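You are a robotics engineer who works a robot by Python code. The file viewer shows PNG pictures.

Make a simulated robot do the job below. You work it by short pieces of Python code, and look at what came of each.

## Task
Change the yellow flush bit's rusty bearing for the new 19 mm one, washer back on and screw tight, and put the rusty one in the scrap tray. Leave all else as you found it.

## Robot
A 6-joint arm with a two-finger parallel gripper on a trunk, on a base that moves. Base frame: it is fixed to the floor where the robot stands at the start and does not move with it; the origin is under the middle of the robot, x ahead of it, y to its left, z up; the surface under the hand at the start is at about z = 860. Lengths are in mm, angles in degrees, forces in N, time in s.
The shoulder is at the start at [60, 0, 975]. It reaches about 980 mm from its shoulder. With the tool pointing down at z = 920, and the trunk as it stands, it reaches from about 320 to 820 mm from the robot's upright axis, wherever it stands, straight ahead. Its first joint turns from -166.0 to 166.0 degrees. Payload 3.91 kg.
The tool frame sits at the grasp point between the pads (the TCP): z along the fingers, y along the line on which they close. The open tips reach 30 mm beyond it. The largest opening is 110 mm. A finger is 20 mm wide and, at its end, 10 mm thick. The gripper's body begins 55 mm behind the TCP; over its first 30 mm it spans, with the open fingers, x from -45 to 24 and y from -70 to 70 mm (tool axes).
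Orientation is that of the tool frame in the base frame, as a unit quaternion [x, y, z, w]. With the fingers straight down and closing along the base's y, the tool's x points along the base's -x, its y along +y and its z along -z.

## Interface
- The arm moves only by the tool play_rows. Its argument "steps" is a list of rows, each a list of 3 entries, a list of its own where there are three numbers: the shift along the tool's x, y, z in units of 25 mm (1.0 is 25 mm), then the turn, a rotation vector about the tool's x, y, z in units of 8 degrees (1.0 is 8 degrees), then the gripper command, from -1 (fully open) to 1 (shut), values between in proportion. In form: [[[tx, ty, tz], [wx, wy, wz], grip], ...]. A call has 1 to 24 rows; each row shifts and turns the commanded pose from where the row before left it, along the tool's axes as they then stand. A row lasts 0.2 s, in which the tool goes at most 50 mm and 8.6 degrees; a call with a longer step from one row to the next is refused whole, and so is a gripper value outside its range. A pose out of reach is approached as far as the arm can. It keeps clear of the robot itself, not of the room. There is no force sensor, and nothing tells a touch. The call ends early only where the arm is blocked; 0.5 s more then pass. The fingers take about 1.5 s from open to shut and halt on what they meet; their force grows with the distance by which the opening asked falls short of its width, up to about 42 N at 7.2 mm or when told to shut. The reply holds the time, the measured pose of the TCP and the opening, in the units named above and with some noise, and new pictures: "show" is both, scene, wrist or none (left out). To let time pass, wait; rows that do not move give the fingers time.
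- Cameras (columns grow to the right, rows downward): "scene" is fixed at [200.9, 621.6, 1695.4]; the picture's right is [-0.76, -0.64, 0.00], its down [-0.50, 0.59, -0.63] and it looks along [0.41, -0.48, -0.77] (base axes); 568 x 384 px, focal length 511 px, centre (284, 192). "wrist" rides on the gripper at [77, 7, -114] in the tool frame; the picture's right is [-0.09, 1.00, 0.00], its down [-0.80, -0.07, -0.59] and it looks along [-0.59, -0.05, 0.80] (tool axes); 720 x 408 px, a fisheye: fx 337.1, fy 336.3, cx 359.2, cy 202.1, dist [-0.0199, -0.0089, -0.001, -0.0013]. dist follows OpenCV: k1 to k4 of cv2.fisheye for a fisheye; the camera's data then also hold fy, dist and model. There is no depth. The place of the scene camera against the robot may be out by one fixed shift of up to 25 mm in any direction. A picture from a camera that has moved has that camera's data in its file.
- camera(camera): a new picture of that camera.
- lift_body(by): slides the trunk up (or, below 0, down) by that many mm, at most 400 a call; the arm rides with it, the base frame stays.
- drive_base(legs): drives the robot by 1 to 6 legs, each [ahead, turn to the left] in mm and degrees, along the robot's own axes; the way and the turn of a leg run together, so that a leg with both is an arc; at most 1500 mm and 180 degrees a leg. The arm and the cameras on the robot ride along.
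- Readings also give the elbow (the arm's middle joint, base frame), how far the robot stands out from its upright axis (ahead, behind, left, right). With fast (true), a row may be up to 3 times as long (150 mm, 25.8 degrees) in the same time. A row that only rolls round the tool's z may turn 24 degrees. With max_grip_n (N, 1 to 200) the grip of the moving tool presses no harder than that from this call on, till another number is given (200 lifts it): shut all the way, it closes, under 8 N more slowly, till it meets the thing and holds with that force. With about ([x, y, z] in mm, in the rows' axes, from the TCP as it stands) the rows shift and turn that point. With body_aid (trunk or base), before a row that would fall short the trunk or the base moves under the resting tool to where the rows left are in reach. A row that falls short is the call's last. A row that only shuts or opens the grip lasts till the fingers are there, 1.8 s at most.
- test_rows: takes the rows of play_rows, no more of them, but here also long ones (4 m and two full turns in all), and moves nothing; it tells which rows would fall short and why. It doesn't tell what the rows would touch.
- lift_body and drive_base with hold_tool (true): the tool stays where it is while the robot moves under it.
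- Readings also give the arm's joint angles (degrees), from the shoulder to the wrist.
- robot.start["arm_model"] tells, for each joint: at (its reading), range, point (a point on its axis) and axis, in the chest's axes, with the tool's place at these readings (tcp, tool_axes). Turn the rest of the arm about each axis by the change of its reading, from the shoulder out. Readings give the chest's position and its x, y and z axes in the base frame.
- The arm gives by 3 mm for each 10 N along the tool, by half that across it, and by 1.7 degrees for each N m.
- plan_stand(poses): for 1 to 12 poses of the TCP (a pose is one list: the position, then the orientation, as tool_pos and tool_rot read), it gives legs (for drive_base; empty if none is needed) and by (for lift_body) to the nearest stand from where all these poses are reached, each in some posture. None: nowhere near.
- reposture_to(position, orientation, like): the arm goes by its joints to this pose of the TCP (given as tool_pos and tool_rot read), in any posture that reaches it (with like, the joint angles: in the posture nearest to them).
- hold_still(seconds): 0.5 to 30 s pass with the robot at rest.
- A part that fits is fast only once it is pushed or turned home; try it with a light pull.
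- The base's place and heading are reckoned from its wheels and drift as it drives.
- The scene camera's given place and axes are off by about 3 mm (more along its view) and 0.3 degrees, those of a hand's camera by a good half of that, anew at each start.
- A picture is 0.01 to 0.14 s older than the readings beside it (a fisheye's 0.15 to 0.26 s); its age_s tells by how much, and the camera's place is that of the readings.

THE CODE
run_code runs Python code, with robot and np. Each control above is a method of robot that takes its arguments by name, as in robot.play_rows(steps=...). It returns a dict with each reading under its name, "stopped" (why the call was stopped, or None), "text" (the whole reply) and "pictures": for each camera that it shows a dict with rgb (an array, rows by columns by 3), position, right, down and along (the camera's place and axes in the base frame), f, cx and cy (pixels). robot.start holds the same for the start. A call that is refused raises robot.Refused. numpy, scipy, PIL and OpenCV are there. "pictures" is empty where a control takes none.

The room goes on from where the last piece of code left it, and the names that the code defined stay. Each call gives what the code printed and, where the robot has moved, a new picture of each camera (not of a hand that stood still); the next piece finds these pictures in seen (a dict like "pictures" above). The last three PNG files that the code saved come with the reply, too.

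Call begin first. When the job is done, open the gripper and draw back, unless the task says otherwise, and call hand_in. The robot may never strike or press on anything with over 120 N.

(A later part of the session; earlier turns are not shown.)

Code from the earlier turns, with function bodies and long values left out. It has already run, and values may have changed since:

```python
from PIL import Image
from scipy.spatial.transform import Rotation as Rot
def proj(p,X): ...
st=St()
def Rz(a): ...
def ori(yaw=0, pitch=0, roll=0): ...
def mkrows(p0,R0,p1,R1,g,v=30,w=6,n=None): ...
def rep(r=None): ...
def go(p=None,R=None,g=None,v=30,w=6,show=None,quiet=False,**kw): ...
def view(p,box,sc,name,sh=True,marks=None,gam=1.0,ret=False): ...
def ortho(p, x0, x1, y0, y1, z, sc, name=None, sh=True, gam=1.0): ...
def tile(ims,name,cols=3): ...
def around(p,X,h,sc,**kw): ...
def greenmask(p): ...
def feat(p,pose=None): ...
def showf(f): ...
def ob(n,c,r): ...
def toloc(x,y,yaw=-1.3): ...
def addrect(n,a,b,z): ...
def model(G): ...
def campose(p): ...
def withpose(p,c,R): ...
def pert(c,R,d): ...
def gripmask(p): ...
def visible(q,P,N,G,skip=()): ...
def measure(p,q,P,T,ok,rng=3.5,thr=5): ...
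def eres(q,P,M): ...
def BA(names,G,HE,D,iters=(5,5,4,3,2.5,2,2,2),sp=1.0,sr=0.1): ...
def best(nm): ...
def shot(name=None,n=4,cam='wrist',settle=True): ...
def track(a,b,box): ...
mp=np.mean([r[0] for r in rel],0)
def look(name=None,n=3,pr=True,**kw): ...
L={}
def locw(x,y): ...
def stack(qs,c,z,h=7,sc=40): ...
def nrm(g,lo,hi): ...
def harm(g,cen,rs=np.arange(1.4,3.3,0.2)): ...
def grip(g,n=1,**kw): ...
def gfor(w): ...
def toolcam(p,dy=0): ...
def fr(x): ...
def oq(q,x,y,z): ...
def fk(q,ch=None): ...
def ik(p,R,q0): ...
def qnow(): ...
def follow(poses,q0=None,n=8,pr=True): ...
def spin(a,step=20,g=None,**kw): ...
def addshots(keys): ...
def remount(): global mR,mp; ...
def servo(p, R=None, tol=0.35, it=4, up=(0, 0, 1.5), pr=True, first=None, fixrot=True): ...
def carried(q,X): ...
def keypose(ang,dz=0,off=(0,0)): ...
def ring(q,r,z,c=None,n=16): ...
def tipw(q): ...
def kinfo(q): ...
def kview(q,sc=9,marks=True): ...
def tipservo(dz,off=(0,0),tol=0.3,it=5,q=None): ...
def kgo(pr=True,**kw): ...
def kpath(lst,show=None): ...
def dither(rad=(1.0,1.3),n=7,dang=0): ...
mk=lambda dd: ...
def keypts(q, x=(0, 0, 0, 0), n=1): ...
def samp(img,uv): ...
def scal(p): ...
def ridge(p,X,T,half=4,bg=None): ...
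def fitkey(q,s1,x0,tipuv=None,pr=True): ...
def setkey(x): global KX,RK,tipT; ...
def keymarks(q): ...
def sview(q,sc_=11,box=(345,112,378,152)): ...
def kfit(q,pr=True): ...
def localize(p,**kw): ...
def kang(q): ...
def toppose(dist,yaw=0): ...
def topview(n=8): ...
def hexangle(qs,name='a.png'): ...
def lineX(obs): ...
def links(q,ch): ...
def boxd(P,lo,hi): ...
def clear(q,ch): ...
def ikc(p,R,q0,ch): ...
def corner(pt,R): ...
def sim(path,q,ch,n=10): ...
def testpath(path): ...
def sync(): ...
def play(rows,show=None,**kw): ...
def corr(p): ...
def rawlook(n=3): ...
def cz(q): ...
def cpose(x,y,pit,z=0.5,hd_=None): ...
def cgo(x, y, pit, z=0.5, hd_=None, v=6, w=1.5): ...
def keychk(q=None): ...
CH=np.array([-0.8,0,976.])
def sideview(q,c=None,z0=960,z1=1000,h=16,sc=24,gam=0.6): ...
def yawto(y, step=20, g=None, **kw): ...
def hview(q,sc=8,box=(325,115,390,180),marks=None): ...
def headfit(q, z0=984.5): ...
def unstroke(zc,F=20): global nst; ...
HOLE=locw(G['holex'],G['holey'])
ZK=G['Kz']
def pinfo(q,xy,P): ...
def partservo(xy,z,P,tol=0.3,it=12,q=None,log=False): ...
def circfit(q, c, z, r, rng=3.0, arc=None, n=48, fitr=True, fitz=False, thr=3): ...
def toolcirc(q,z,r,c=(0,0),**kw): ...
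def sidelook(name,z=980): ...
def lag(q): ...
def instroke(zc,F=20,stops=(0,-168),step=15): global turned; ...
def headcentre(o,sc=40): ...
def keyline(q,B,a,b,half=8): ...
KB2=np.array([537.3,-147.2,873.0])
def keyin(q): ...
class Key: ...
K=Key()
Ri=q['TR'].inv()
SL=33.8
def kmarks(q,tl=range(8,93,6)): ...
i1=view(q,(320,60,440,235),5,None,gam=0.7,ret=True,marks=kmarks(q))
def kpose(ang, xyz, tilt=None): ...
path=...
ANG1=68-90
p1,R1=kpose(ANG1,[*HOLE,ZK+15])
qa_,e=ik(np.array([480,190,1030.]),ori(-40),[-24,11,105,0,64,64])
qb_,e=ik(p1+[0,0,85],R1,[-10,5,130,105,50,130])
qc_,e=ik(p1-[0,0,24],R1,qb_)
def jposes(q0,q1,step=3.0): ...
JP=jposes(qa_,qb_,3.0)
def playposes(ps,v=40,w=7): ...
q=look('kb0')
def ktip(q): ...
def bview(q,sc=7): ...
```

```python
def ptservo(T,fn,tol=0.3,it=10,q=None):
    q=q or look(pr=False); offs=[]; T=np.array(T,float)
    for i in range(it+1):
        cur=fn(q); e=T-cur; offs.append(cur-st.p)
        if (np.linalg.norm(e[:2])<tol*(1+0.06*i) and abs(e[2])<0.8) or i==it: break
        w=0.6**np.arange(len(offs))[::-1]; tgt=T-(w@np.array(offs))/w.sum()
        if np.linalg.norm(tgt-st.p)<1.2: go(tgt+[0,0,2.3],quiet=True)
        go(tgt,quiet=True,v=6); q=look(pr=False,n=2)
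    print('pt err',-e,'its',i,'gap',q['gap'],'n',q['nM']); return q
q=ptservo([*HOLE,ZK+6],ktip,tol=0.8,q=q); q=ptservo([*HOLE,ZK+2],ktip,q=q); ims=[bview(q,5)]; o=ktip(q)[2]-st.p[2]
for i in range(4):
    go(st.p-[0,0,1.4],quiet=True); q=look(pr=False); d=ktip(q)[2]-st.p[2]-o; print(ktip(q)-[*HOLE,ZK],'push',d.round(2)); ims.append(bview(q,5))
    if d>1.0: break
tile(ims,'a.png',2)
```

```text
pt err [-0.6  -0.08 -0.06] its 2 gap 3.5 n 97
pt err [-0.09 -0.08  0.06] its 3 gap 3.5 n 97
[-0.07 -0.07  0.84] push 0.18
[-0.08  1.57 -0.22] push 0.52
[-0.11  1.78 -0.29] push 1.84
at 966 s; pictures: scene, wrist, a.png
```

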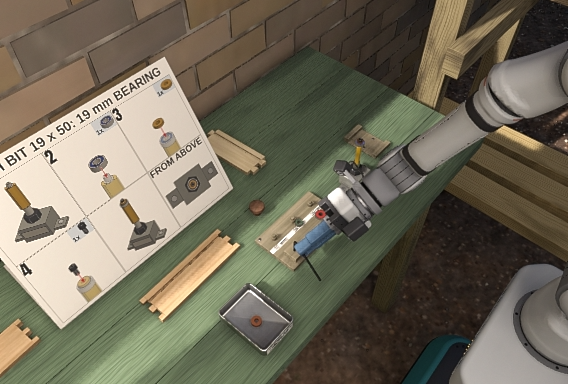

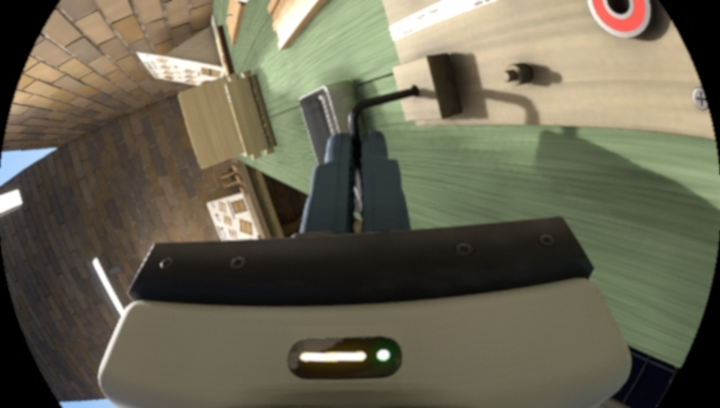

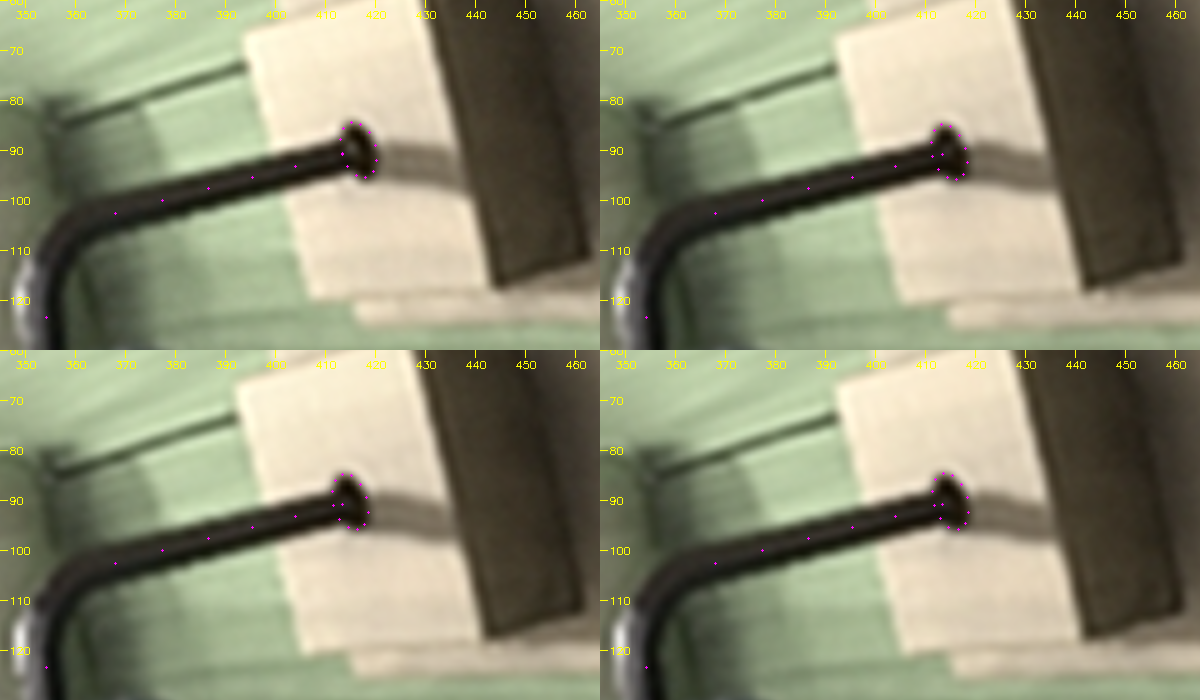

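```python
ims=[]
for att in range(4):
    go(st.p+[0,0,3],quiet=True); q=ptservo([*HOLE,ZK+1.0],ktip,tol=0.35); o=ktip(q)[2]-st.p[2]
    go(st.p-[0,0,2.6],quiet=True); q=look(pr=False); d=ktip(q)[2]-st.p[2]-o; print(ktip(q)-[*HOLE,ZK],'push',d.round(2)); ims.append(bview(q,5))
    if ktip(q)[2]-ZK<-1.0: break
tile(ims,'a.png',2)
```

```text
pt err [-0.41 -0.27 -0.56] its 7 gap 3.7 n 95
[-0.4   0.1  -2.14] push 0.02
at 978 s; pictures: scene, wrist, a.png
```

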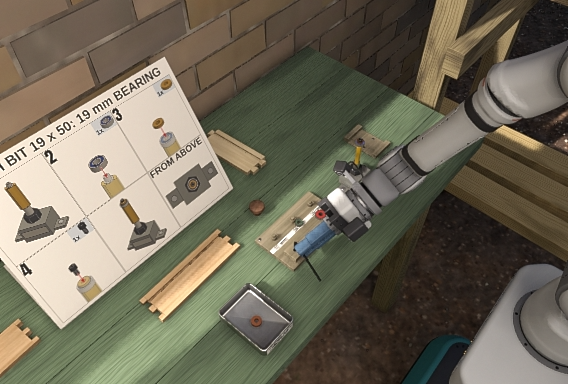

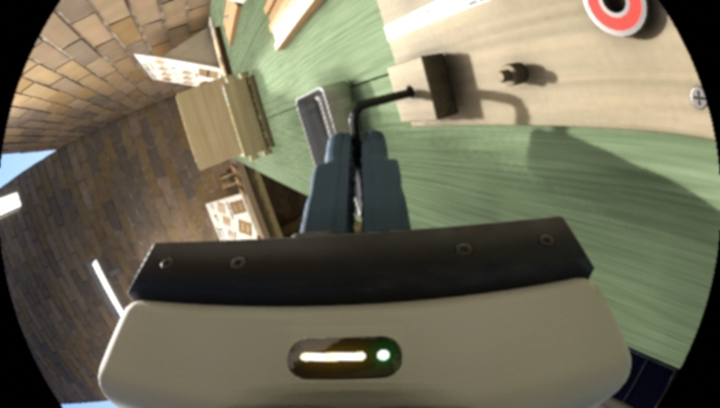

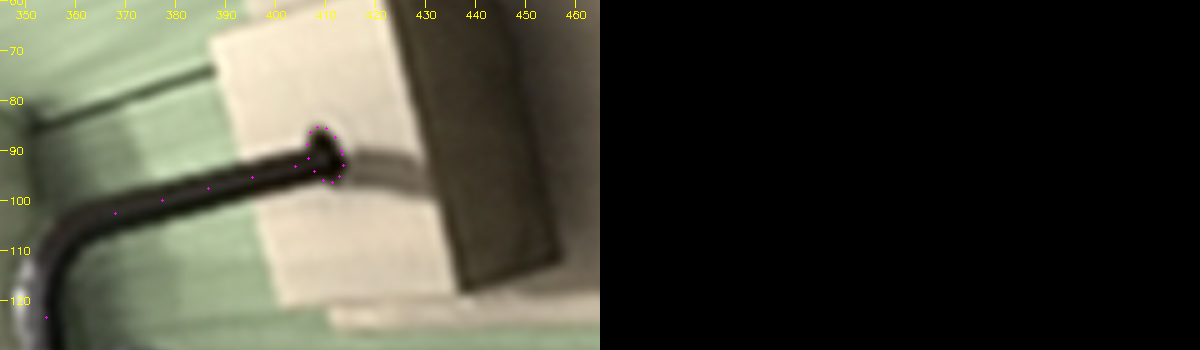

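```python
q=look('a'); print(ktip(q), q['TP'], q['TR'].as_quat())
Image.fromarray(bview(q)).save('b.png')
view(q,(0,0,720,408),1.5,'w.png',gam=0.8)
s=robot.camera(camera='scene'); Image.fromarray(s['pictures']['scene']['rgb']).resize((1136,768),Image.BICUBIC).save('s.png')
```

```text
true-cmd [-0.48 -2.66  0.65] [ 0.07  0.19 -0.  ] read-cmd [ 0.62 -0.66  2.86] n 93 gap 3.7
[512.22 213.83 879.98] [481.6  202.   926.89] [ 0.85 -0.17  0.09 -0.49]
at 979 s; pictures: scene, wrist, b.png, w.png, s.png
```

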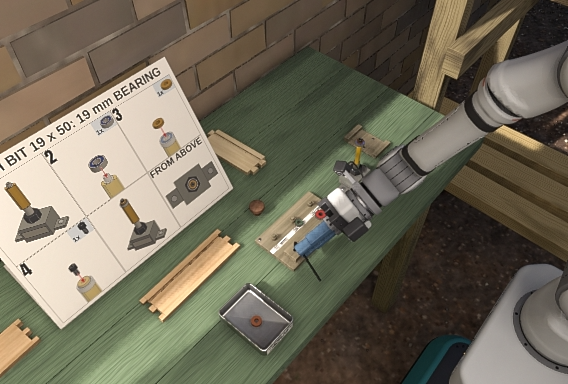

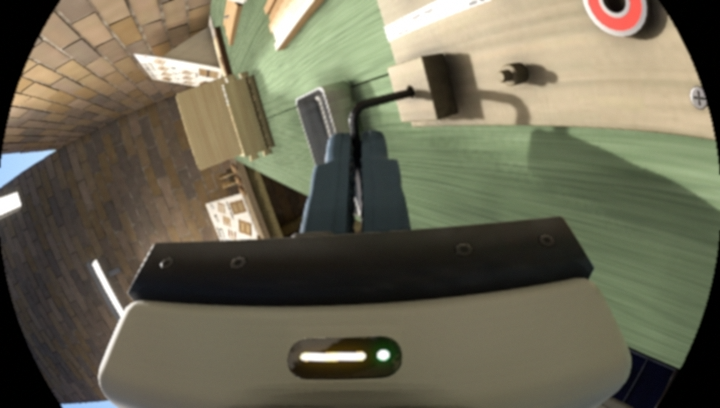

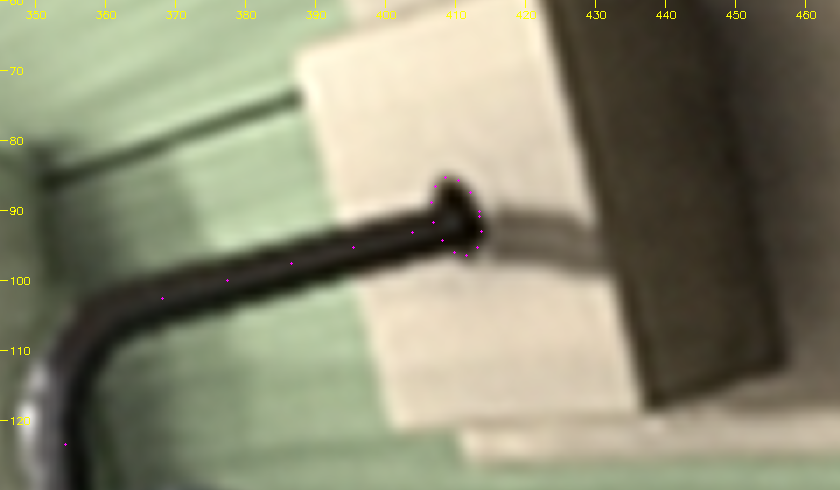

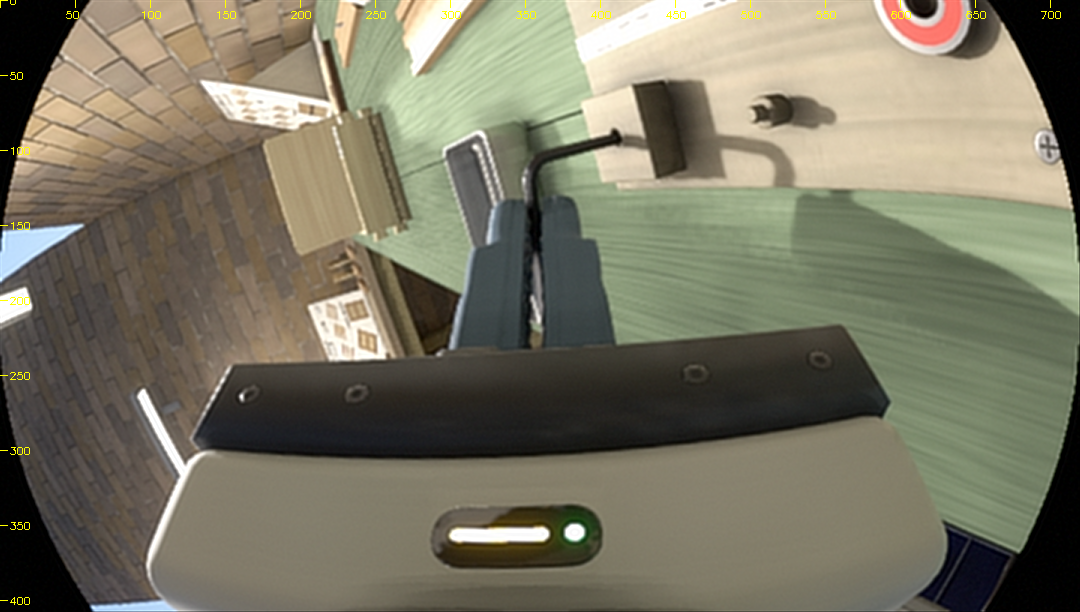

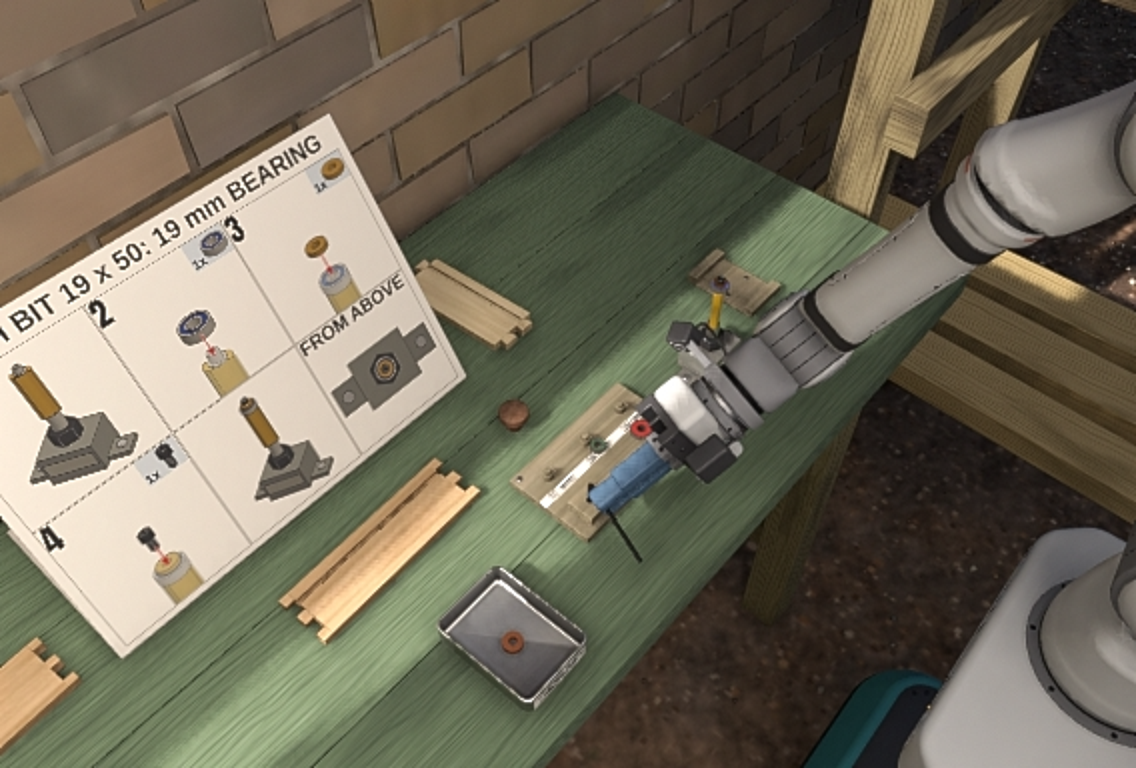

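```python
ims=[]
for i in range(3):
    t=ktip(q); d=np.array([HOLE[0]-t[0],HOLE[1]-t[1],0])*0.6+[0,0,-2.0]
    go(st.p+d,v=3,quiet=True); q=look(); print(ktip(q), ZK-ktip(q)[2]); ims.append(bview(q,4))
Image.fromarray(np.hstack(ims)).save('b.png')
```

```text
true-cmd [-0.59 -2.84  1.15] [-0.06  0.19  0.02] read-cmd [0.9  0.55 1.66] n 96 gap 3.7
[512.33 213.45 878.45] 3.6006392590428504
true-cmd [-0.57 -2.88  1.38] [0.02 0.26 0.  ] read-cmd [ 0.65 -1.07  2.36] n 96 gap 3.7
[512.44 213.59 876.67] 5.385711372087599
true-cmd [-0.58 -3.03  1.17] [-0.    0.26  0.01] read-cmd [ 0.96 -0.91  0.96] n 94 gap 3.7
[512.53 213.46 874.45] 7.600597473591961
at 982 s; pictures: scene, wrist, b.png
```

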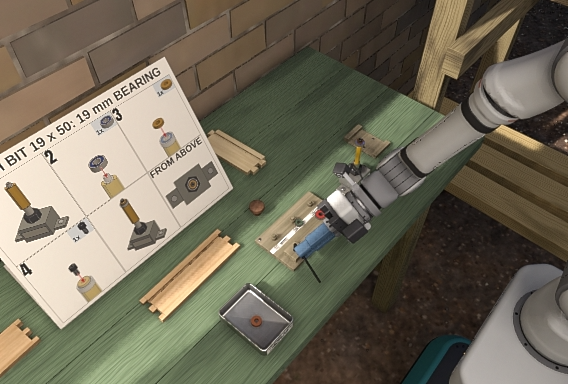

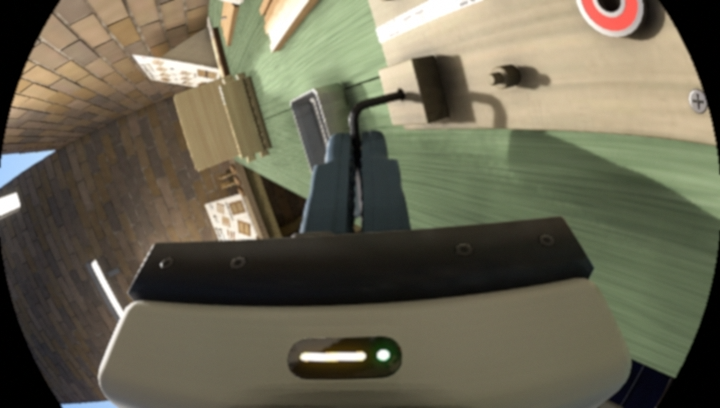

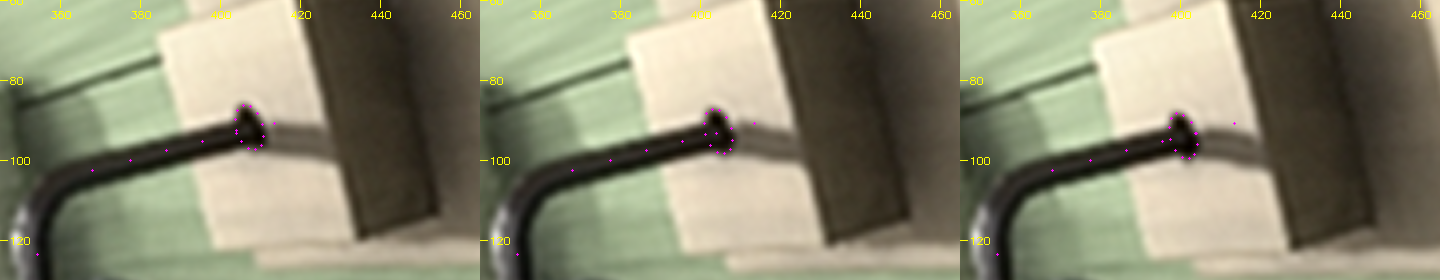

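```python
ims=[]
for i in range(2):
    go(st.p+[0,0,-2.0],v=3,quiet=True); q=look(); print(ktip(q), ZK-ktip(q)[2]); ims.append(bview(q,5))
    if (q['TP']-q['cp'])[2]>2.3: break
Image.fromarray(np.hstack(ims)).save('b.png')
# lowest corners of the hand
for c in [(-45,70,-55),(24,70,-55),(-45,70,-85),(24,70,-85),(0,70,-120)]: print(c,(q['TP']+q['TR'].apply(c)).round(0))
```

```text
true-cmd [-0.54 -2.98  0.86] [-0.04  0.2   0.01] read-cmd [ 0.36 -0.51  2.06] n 98 gap 3.7
[512.61 213.48 872.16] 9.88897363328806
true-cmd [-0.49 -3.12  1.14] [-0.06  0.18  0.04] read-cmd [ 0.56 -0.01  0.66] n 95 gap 3.7
[512.68 213.34 870.45] 11.59837232821394
(-45, 70, -55) [409. 142. 885.]
(24, 70, -55) [473. 116. 885.]
(-45, 70, -85) [399. 118. 900.]
(24, 70, -85) [463.  92. 900.]
(0, 70, -120) [430.  73. 917.]
at 984 s; pictures: scene, wrist, b.png
```

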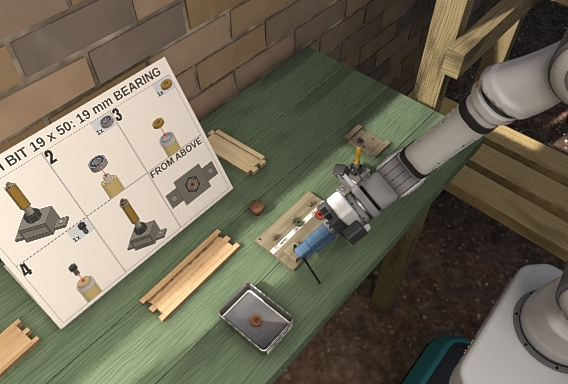

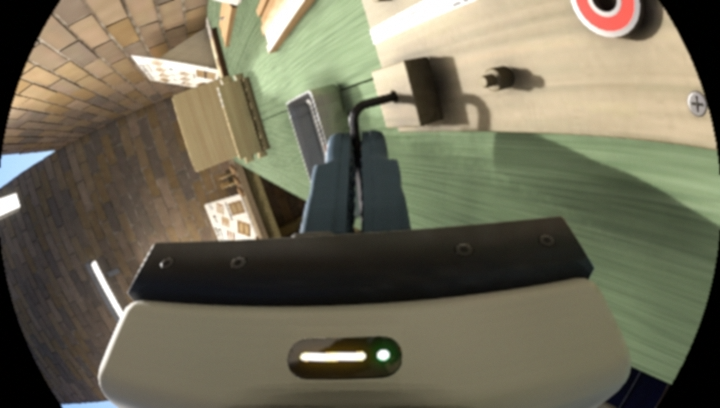

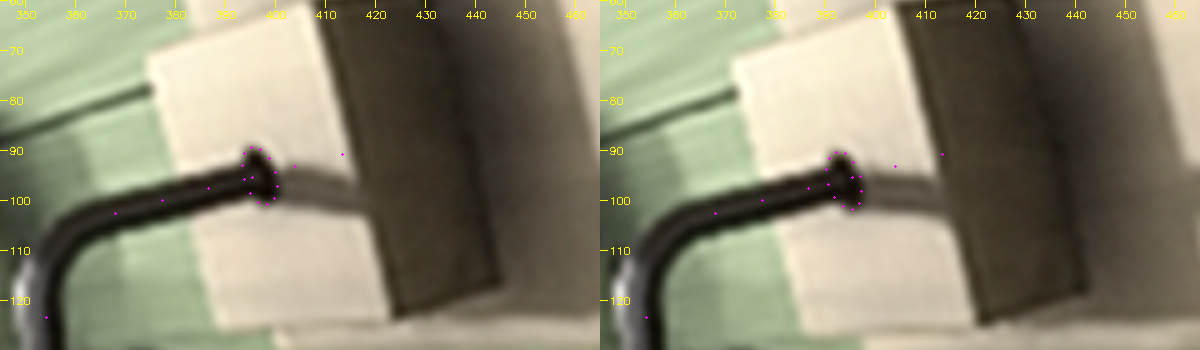

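```python
go(st.p+[0,0,-1.6],v=3,quiet=True); q=look('pre'); print(ktip(q), ZK-ktip(q)[2]); ims=[bview(q,5)]
grip(gfor(9),n=1); robot.hold_still(seconds=0.7); q=look('rel1'); ims.append(bview(q,5))
Image.fromarray(np.hstack(ims)).save('b.png')
view(q,(290,60,470,240),5,'w.png',gam=0.7,marks=kmarks(q))
```

```text
true-cmd [-0.42 -3.27  1.97] [0.03 0.14 0.08] read-cmd [-0.24 -0.81  1.16] n 94 gap 3.7
[512.78 213.28 869.73] 12.325423424171504
true-cmd [-0.3  -2.98  0.56] [0.04 0.09 0.03] read-cmd [-0.14 -1.71  1.36] n 101 gap 9.1
at 987 s; pictures: scene, wrist, b.png, w.png
```

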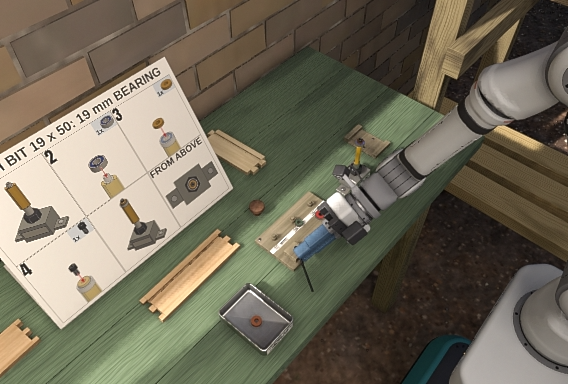

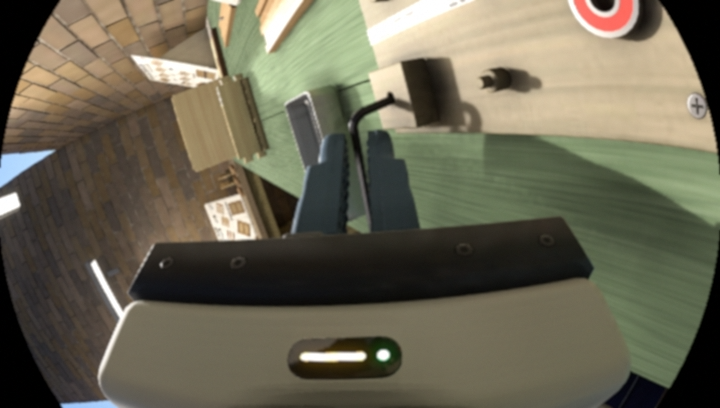

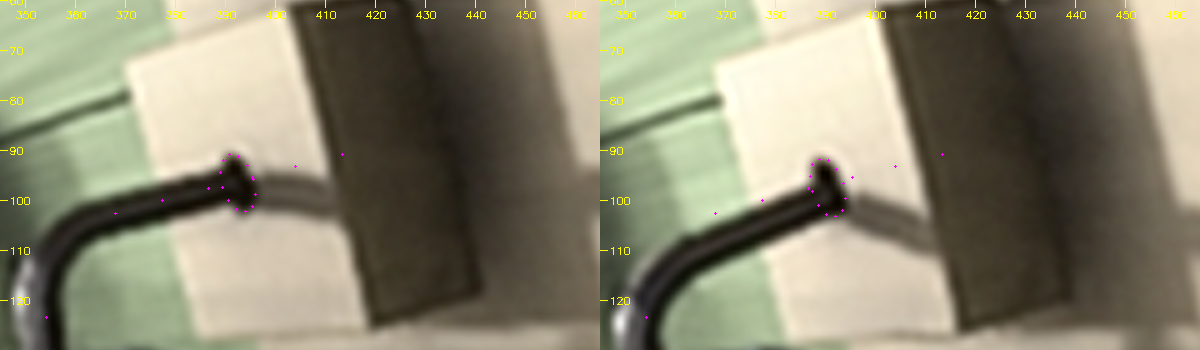

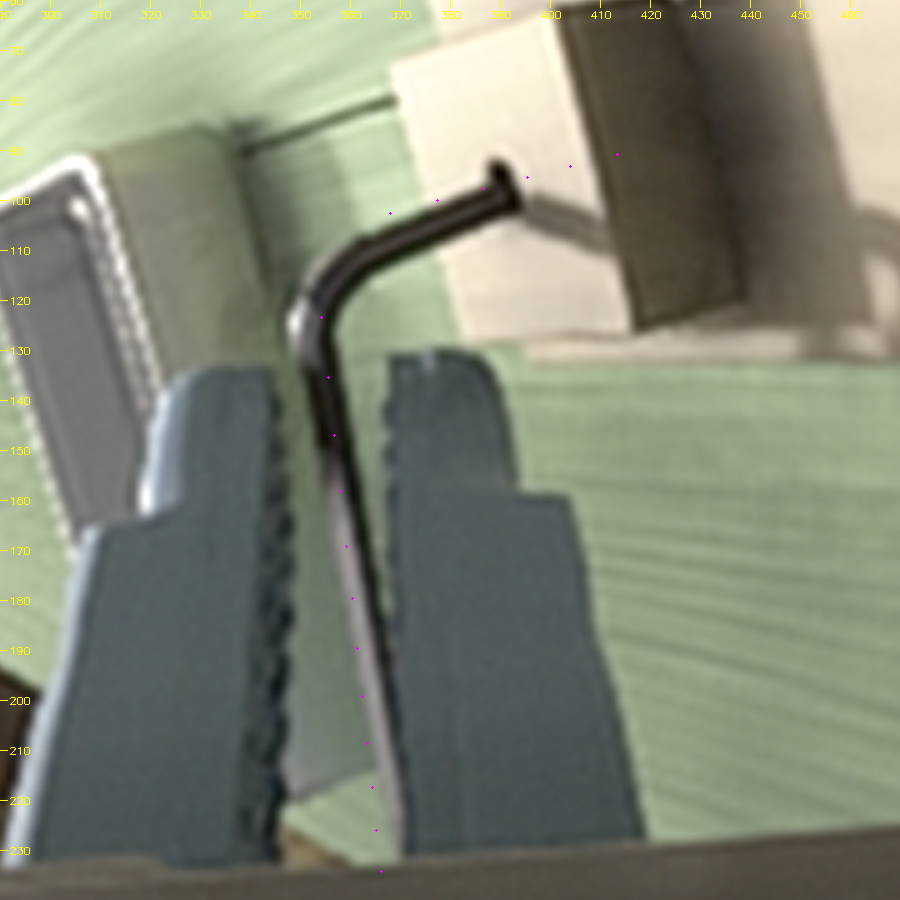

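```python
ims=[]
for w in (14,20):
    grip(gfor(w),n=1); robot.hold_still(seconds=0.7); q=look('rel%d'%w); ims.append(view(q,(300,70,450,240),4,None,gam=0.7,marks=kmarks(q),ret=True))
Image.fromarray(np.hstack(ims)).save('b.png')
```

```text
true-cmd [-0.18 -2.88  0.6 ] [0.04 0.09 0.03] read-cmd [-0.04 -1.61  1.36] n 98 gap 14.2
true-cmd [-0.09 -2.92  0.46] [0.03 0.11 0.04] read-cmd [ 0.06 -1.61  1.16] n 95 gap 20.1
at 990 s; pictures: scene, wrist, b.png
```

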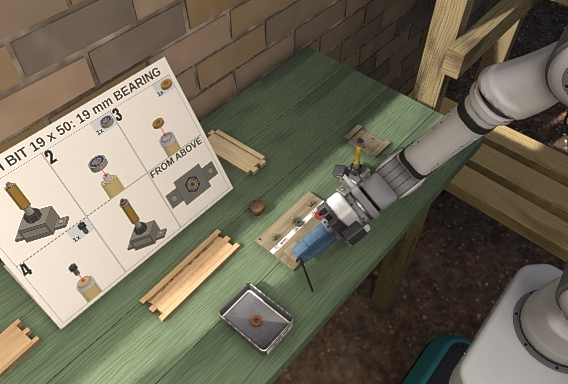

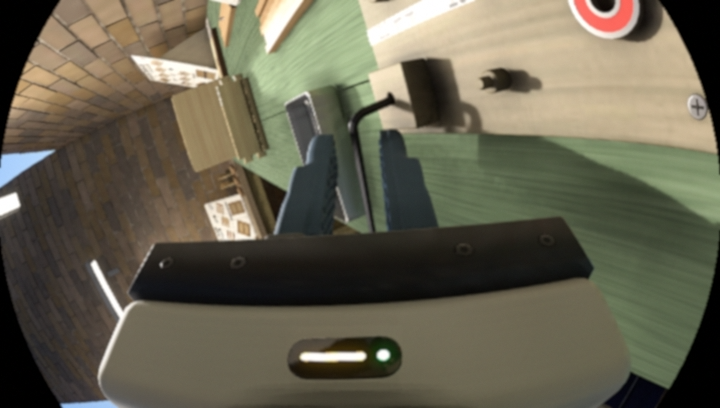

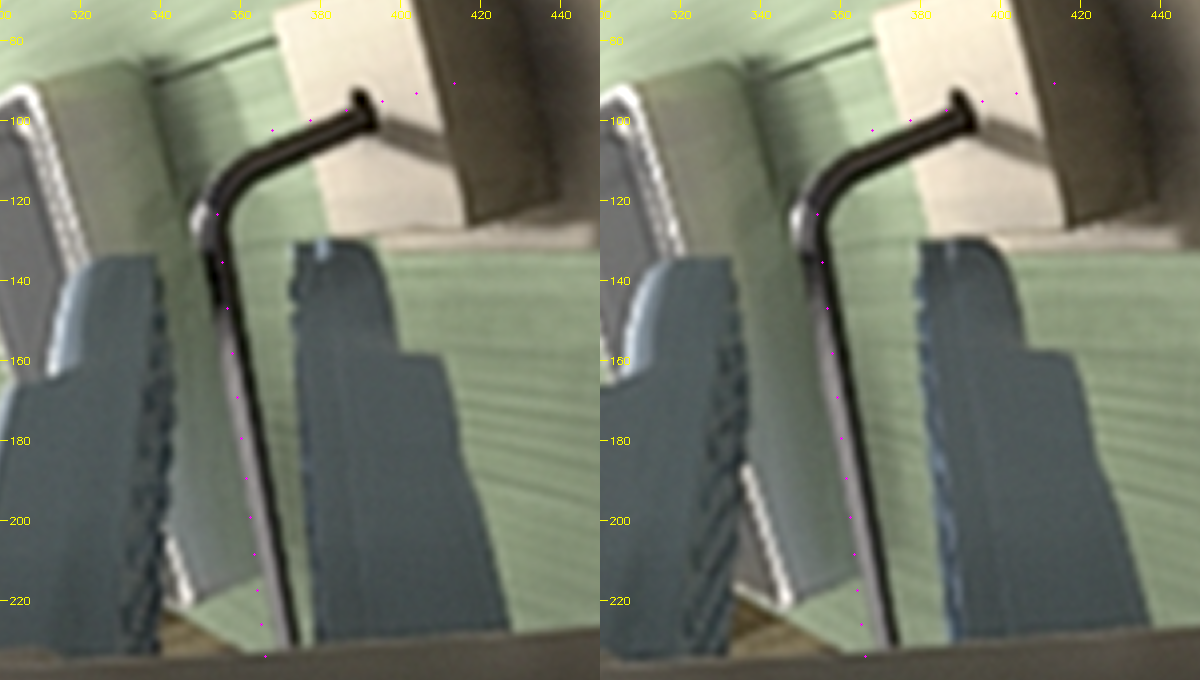

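```python
zt=st.R.apply([0,0,1])
go(st.p-25*zt,v=8,quiet=True); q1=look('kv1')
go(st.p-25*zt,v=10,quiet=True); q2=look('kv2')
Image.fromarray(np.hstack([view(q,(300,60,450,240),4,None,gam=0.7,ret=True) for q in (q1,q2)])).save('b.png')
print(qnow(),qa_,qb_); print(fk(qa_),fk(qb_)[0]); print(st.p)
```

```text
true-cmd [-0.33 -2.18 -0.02] [0.03 0.23 0.07] read-cmd [ 0.55 -0.27 -0.6 ] n 98 gap 20.1
true-cmd [ 0.38 -1.9   0.82] [0.03 0.13 0.1 ] read-cmd [ 1.05 -0.73  1.13] n 101 gap 20.1
[  0.   14.2 137.8  93.4  53.5 123.2] [-24.31  10.82 104.98   0.    64.2   64.31] [ -6.02   5.15 130.71  85.61  49.95 143.6 ]
(array([ 480.,  190., 1030.]), Rotation.from_matrix(array([[-0.77,  0.64,  0.  ],
                            [ 0.64,  0.77,  0.  ],
                            [-0.  ,  0.  , -1.  ]]))) [ 481.8   201.88 1028.87]
[466.35 164.63 939.77]
at 993 s; pictures: scene, wrist, b.png
```

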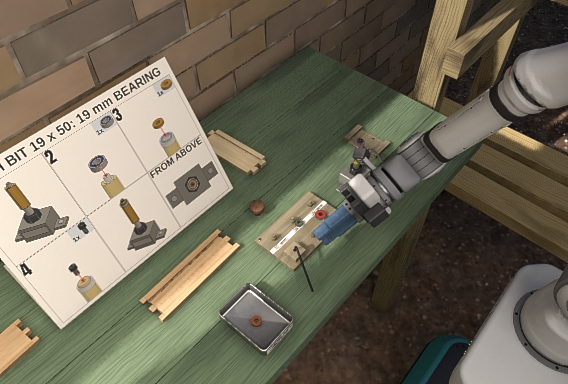

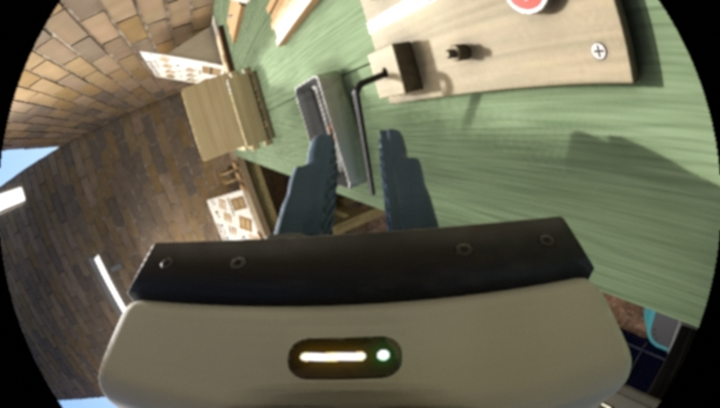

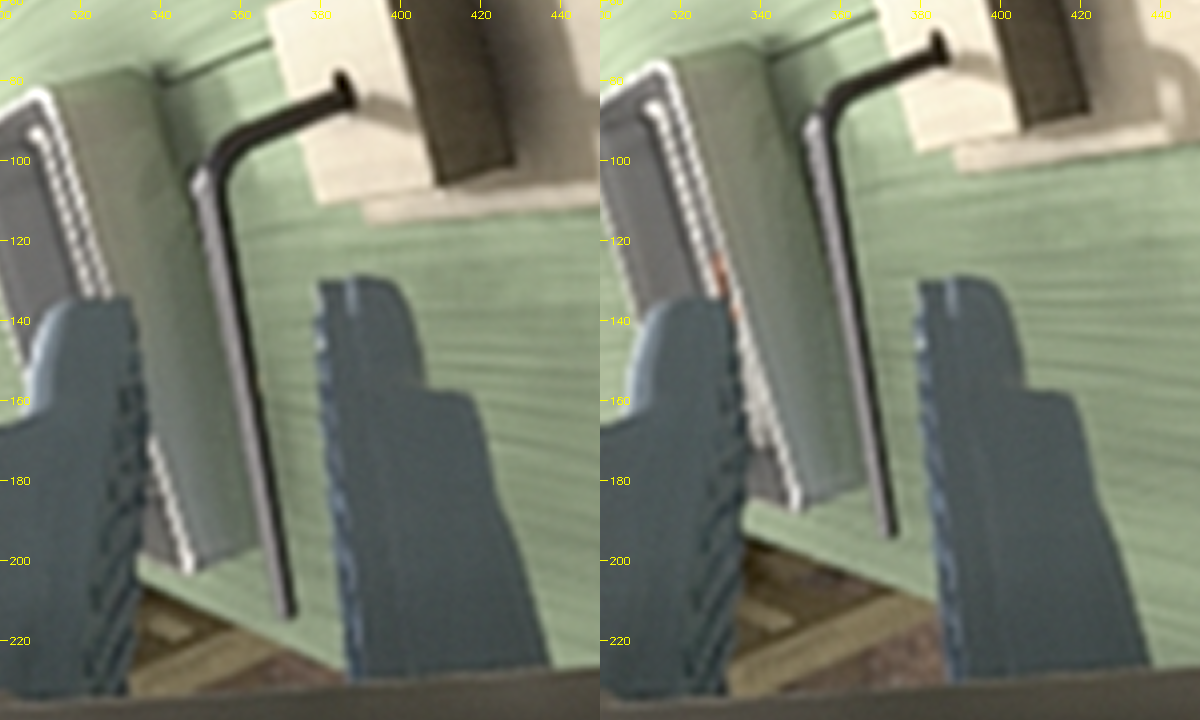

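```python
go(st.p+[0,0,45],v=20,quiet=True); q3=look('kv3')
pb,Rb=fk(qb_); go(pb,Rb,v=25); q4=look('kv4')
print(qnow(),qb_)
playposes(jposes(qb_,qa_)); q5=look('kv5'); print(qnow())
view(q5,(0,0,720,408),1.5,'w.png',gam=0.8)
```

```text
true-cmd [ 1.03 -1.94  1.74] [-0.05  0.18  0.09] read-cmd [2.15 0.07 2.33] n 107 gap 20.1
t 995.9 pos [482.2, 201.2, 1031.7] err [ 0.4  -0.68  2.83] rerr [-0.04  0.27  0.09] gap 20.1 q [-6.0, 4.9, 0.0, 130.3, 84.8, 50.1, 144.7]
true-cmd [ 0.84 -1.64  1.42] [0.02 0.14 0.04] read-cmd [ 0.6  -0.88  2.53] n 117 gap 20.1
[ -5.9   4.9 130.3  84.9  50.2 144.6] [ -6.02   5.15 130.71  85.61  49.95 143.6 ]
t 1003.1 pos [480.8, 189.2, 1031.4] err [ 0.8 -0.8  1.4] rerr [0.08 0.22 0.01] gap 20.1 q [-24.2, 10.7, 0.0, 104.7, 0.1, 64.7, 64.2]
true-cmd [ 1.14 -1.08  1.61] [ 0.06 -0.01 -0.01] read-cmd [ 1.  -0.8  1.2] n 132 gap 20.1
[-24.2  10.7 104.7   0.1  64.7  64.2]
at 1004 s; pictures: scene, wrist, w.png
```

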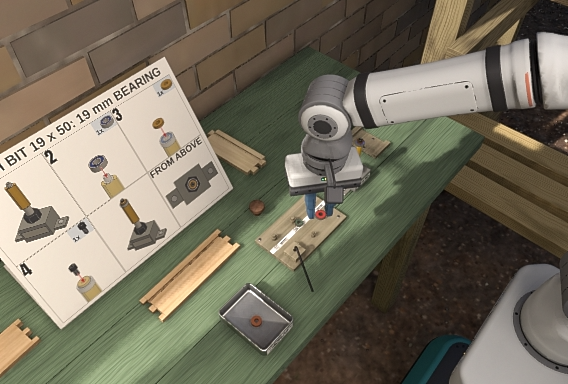

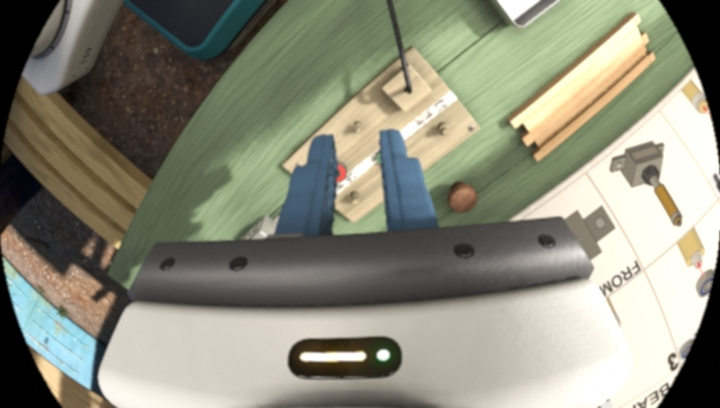

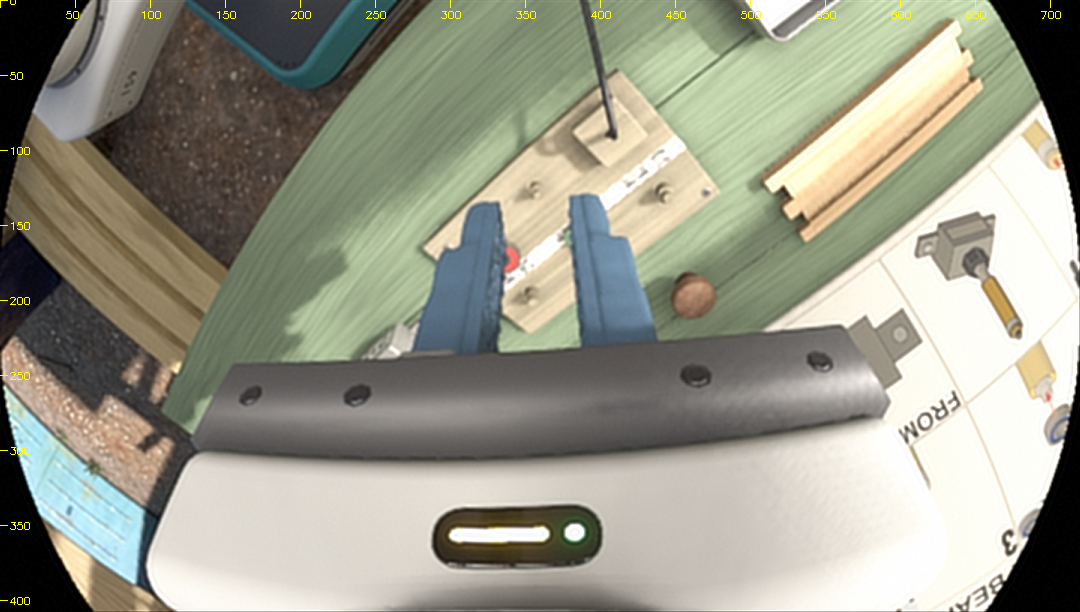

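```python
go([505,215,1010],quiet=True); yawto(60,step=20); q6=look('kv6')
yawto(158,step=20); go([510,214,975],ori(158,0),quiet=True); q7=look('kv7'); print(qnow())
def keyfit(qs,x0,tl=range(14,90,5),ts=range(10,20,3),pr=True,ok=None):
    # x: bend xyz, rotvec(deg) ; key frame: ex toward bend, ez up (short arm = -ez)
    from scipy.optimize import least_squares
    x=np.array(x0,float)
    def pts(x):
        R=Rot.from_rotvec(x[3:],degrees=True); a=R.apply([1,0,0]); b=R.apply([0,0,-1])
        return np.array([x[:3]-t*a for t in tl]+[x[:3]+t*b for t in ts]),np.array([a]*len(tl)+[b]*len(ts))
    for it in range(4):
        X,T=pts(x); ob=[]
        for q in qs:
            uv=proj(q,X); m=(uv[:,0]>10)&(uv[:,0]<710)&(uv[:,1]>6)&(uv[:,1]<215)
            if ok: m&=ok(q,uv)
            if m.sum(): ob.append((q,m,ridge(q,X[m],T[m],half=7)))
        def res(x):
            X,T=pts(x); return np.concatenate([((proj(q,X[m])-o[:,:2])*o[:,2:]).sum(1) for q,m,o in ob])
        s=least_squares(res,x,loss='soft_l1',f_scale=0.3); x=s.x
    if pr: print('fit',x,'rms',np.median(abs(s.fun)),len(s.fun))
    return x
def wmarks(q,x):
    R=Rot.from_rotvec(x[3:],degrees=True); a=R.apply([1,0,0]); b=R.apply([0,0,-1])
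    return proj(q,np.array([x[:3]-t*a for t in range(8,93,6)]+[x[:3]+t*b for t in range(8,24,4)]))
R0=Rz(-22)*Rot.from_euler('y',-11,degrees=True)
x0=np.r_[np.array([HOLE[0],HOLE[1],ZK])+R0.apply([-1,0,21.5]),R0.as_rotvec(degrees=True)]
def kcrop(q,x,sc=3,h=80):
    m=wmarks(q,x); c=m[[3,-3]].mean(0); return view(q,(c[0]-h,c[1]-h,c[0]+h,c[1]+h),sc,None,gam=0.8,ret=True,marks=m)[:2*h*sc-2,:2*h*sc-2]
Image.fromarray(np.vstack([np.hstack([kcrop(L[n],x0) for n in ns]) for ns in (['kv1','kv2','kv3'],['kv5','kv6','kv7'])])).save('b.png')
```

```text
true-cmd [ 1.14 -0.7   1.84] [0.05 0.3  0.04] read-cmd [ 1.5 -1.6  1.8] n 135 gap 20.1
true-cmd [ 1.21 -0.88  0.7 ] [0.12 0.01 0.04] read-cmd [ 0.4 -0.4 -0.1] n 131 gap 20.1
[ -25.3   18.7  102.9    0.1   58.4 -132.9]
at 1009 s; pictures: scene, wrist, b.png
```

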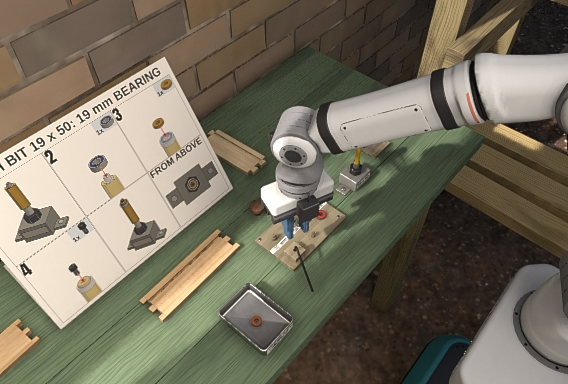

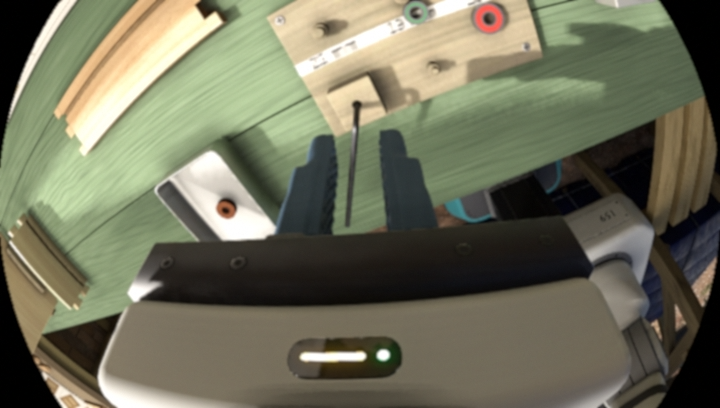

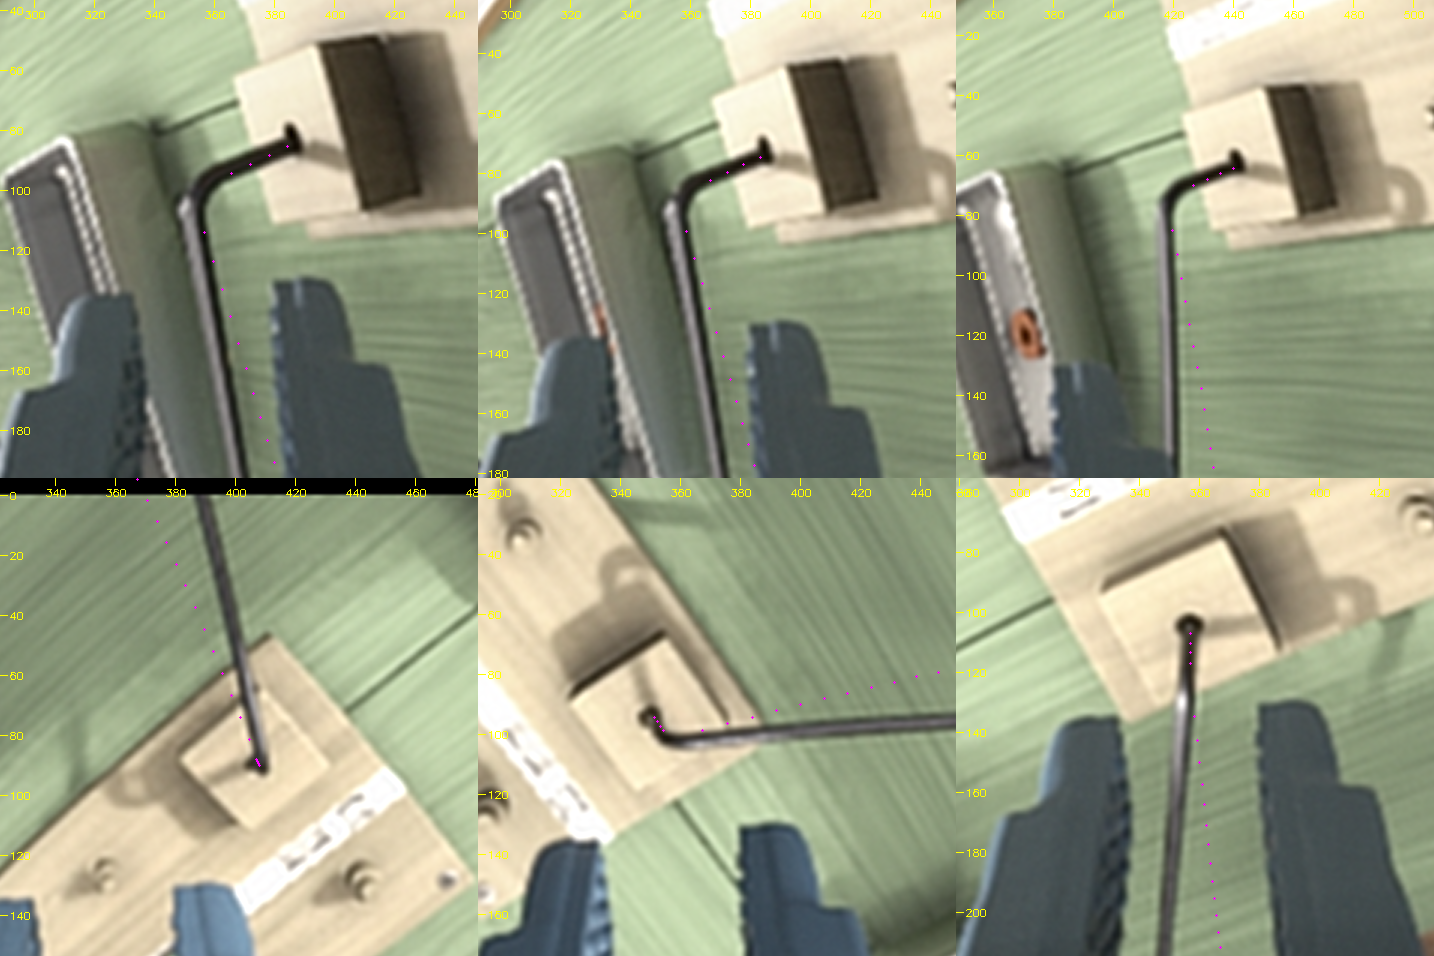

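```python
R0=Rz(-30)*Rot.from_euler('y',-11,degrees=True)
x0=np.r_[np.array([HOLE[0],HOLE[1],ZK])+R0.apply([-1,0,21.5]),R0.as_rotvec(degrees=True)]
xk=keyfit([L[n] for n in ['rel20','kv1','kv2','kv3','kv5','kv6','kv7']],x0,ts=range(9,17,2))
Rk=Rot.from_rotvec(xk[3:],degrees=True); print(Rk.as_euler('ZYX',degrees=True), 'tip',xk[:3]+Rk.apply([0,0,-SL]))
Image.fromarray(np.vstack([np.hstack([kcrop(L[n],xk) for n in ns]) for ns in (['kv1','kv2','kv3'],['kv5','kv6','kv7'])])).save('b.png')
```

```text
fit [508.75 215.08 902.33  -0.41  -9.48 -32.34] rms 0.1889936650972424 129
[-32.59  -9.1    2.24] tip [513.96 213.31 868.98]
at 1009 s; pictures: b.png
```

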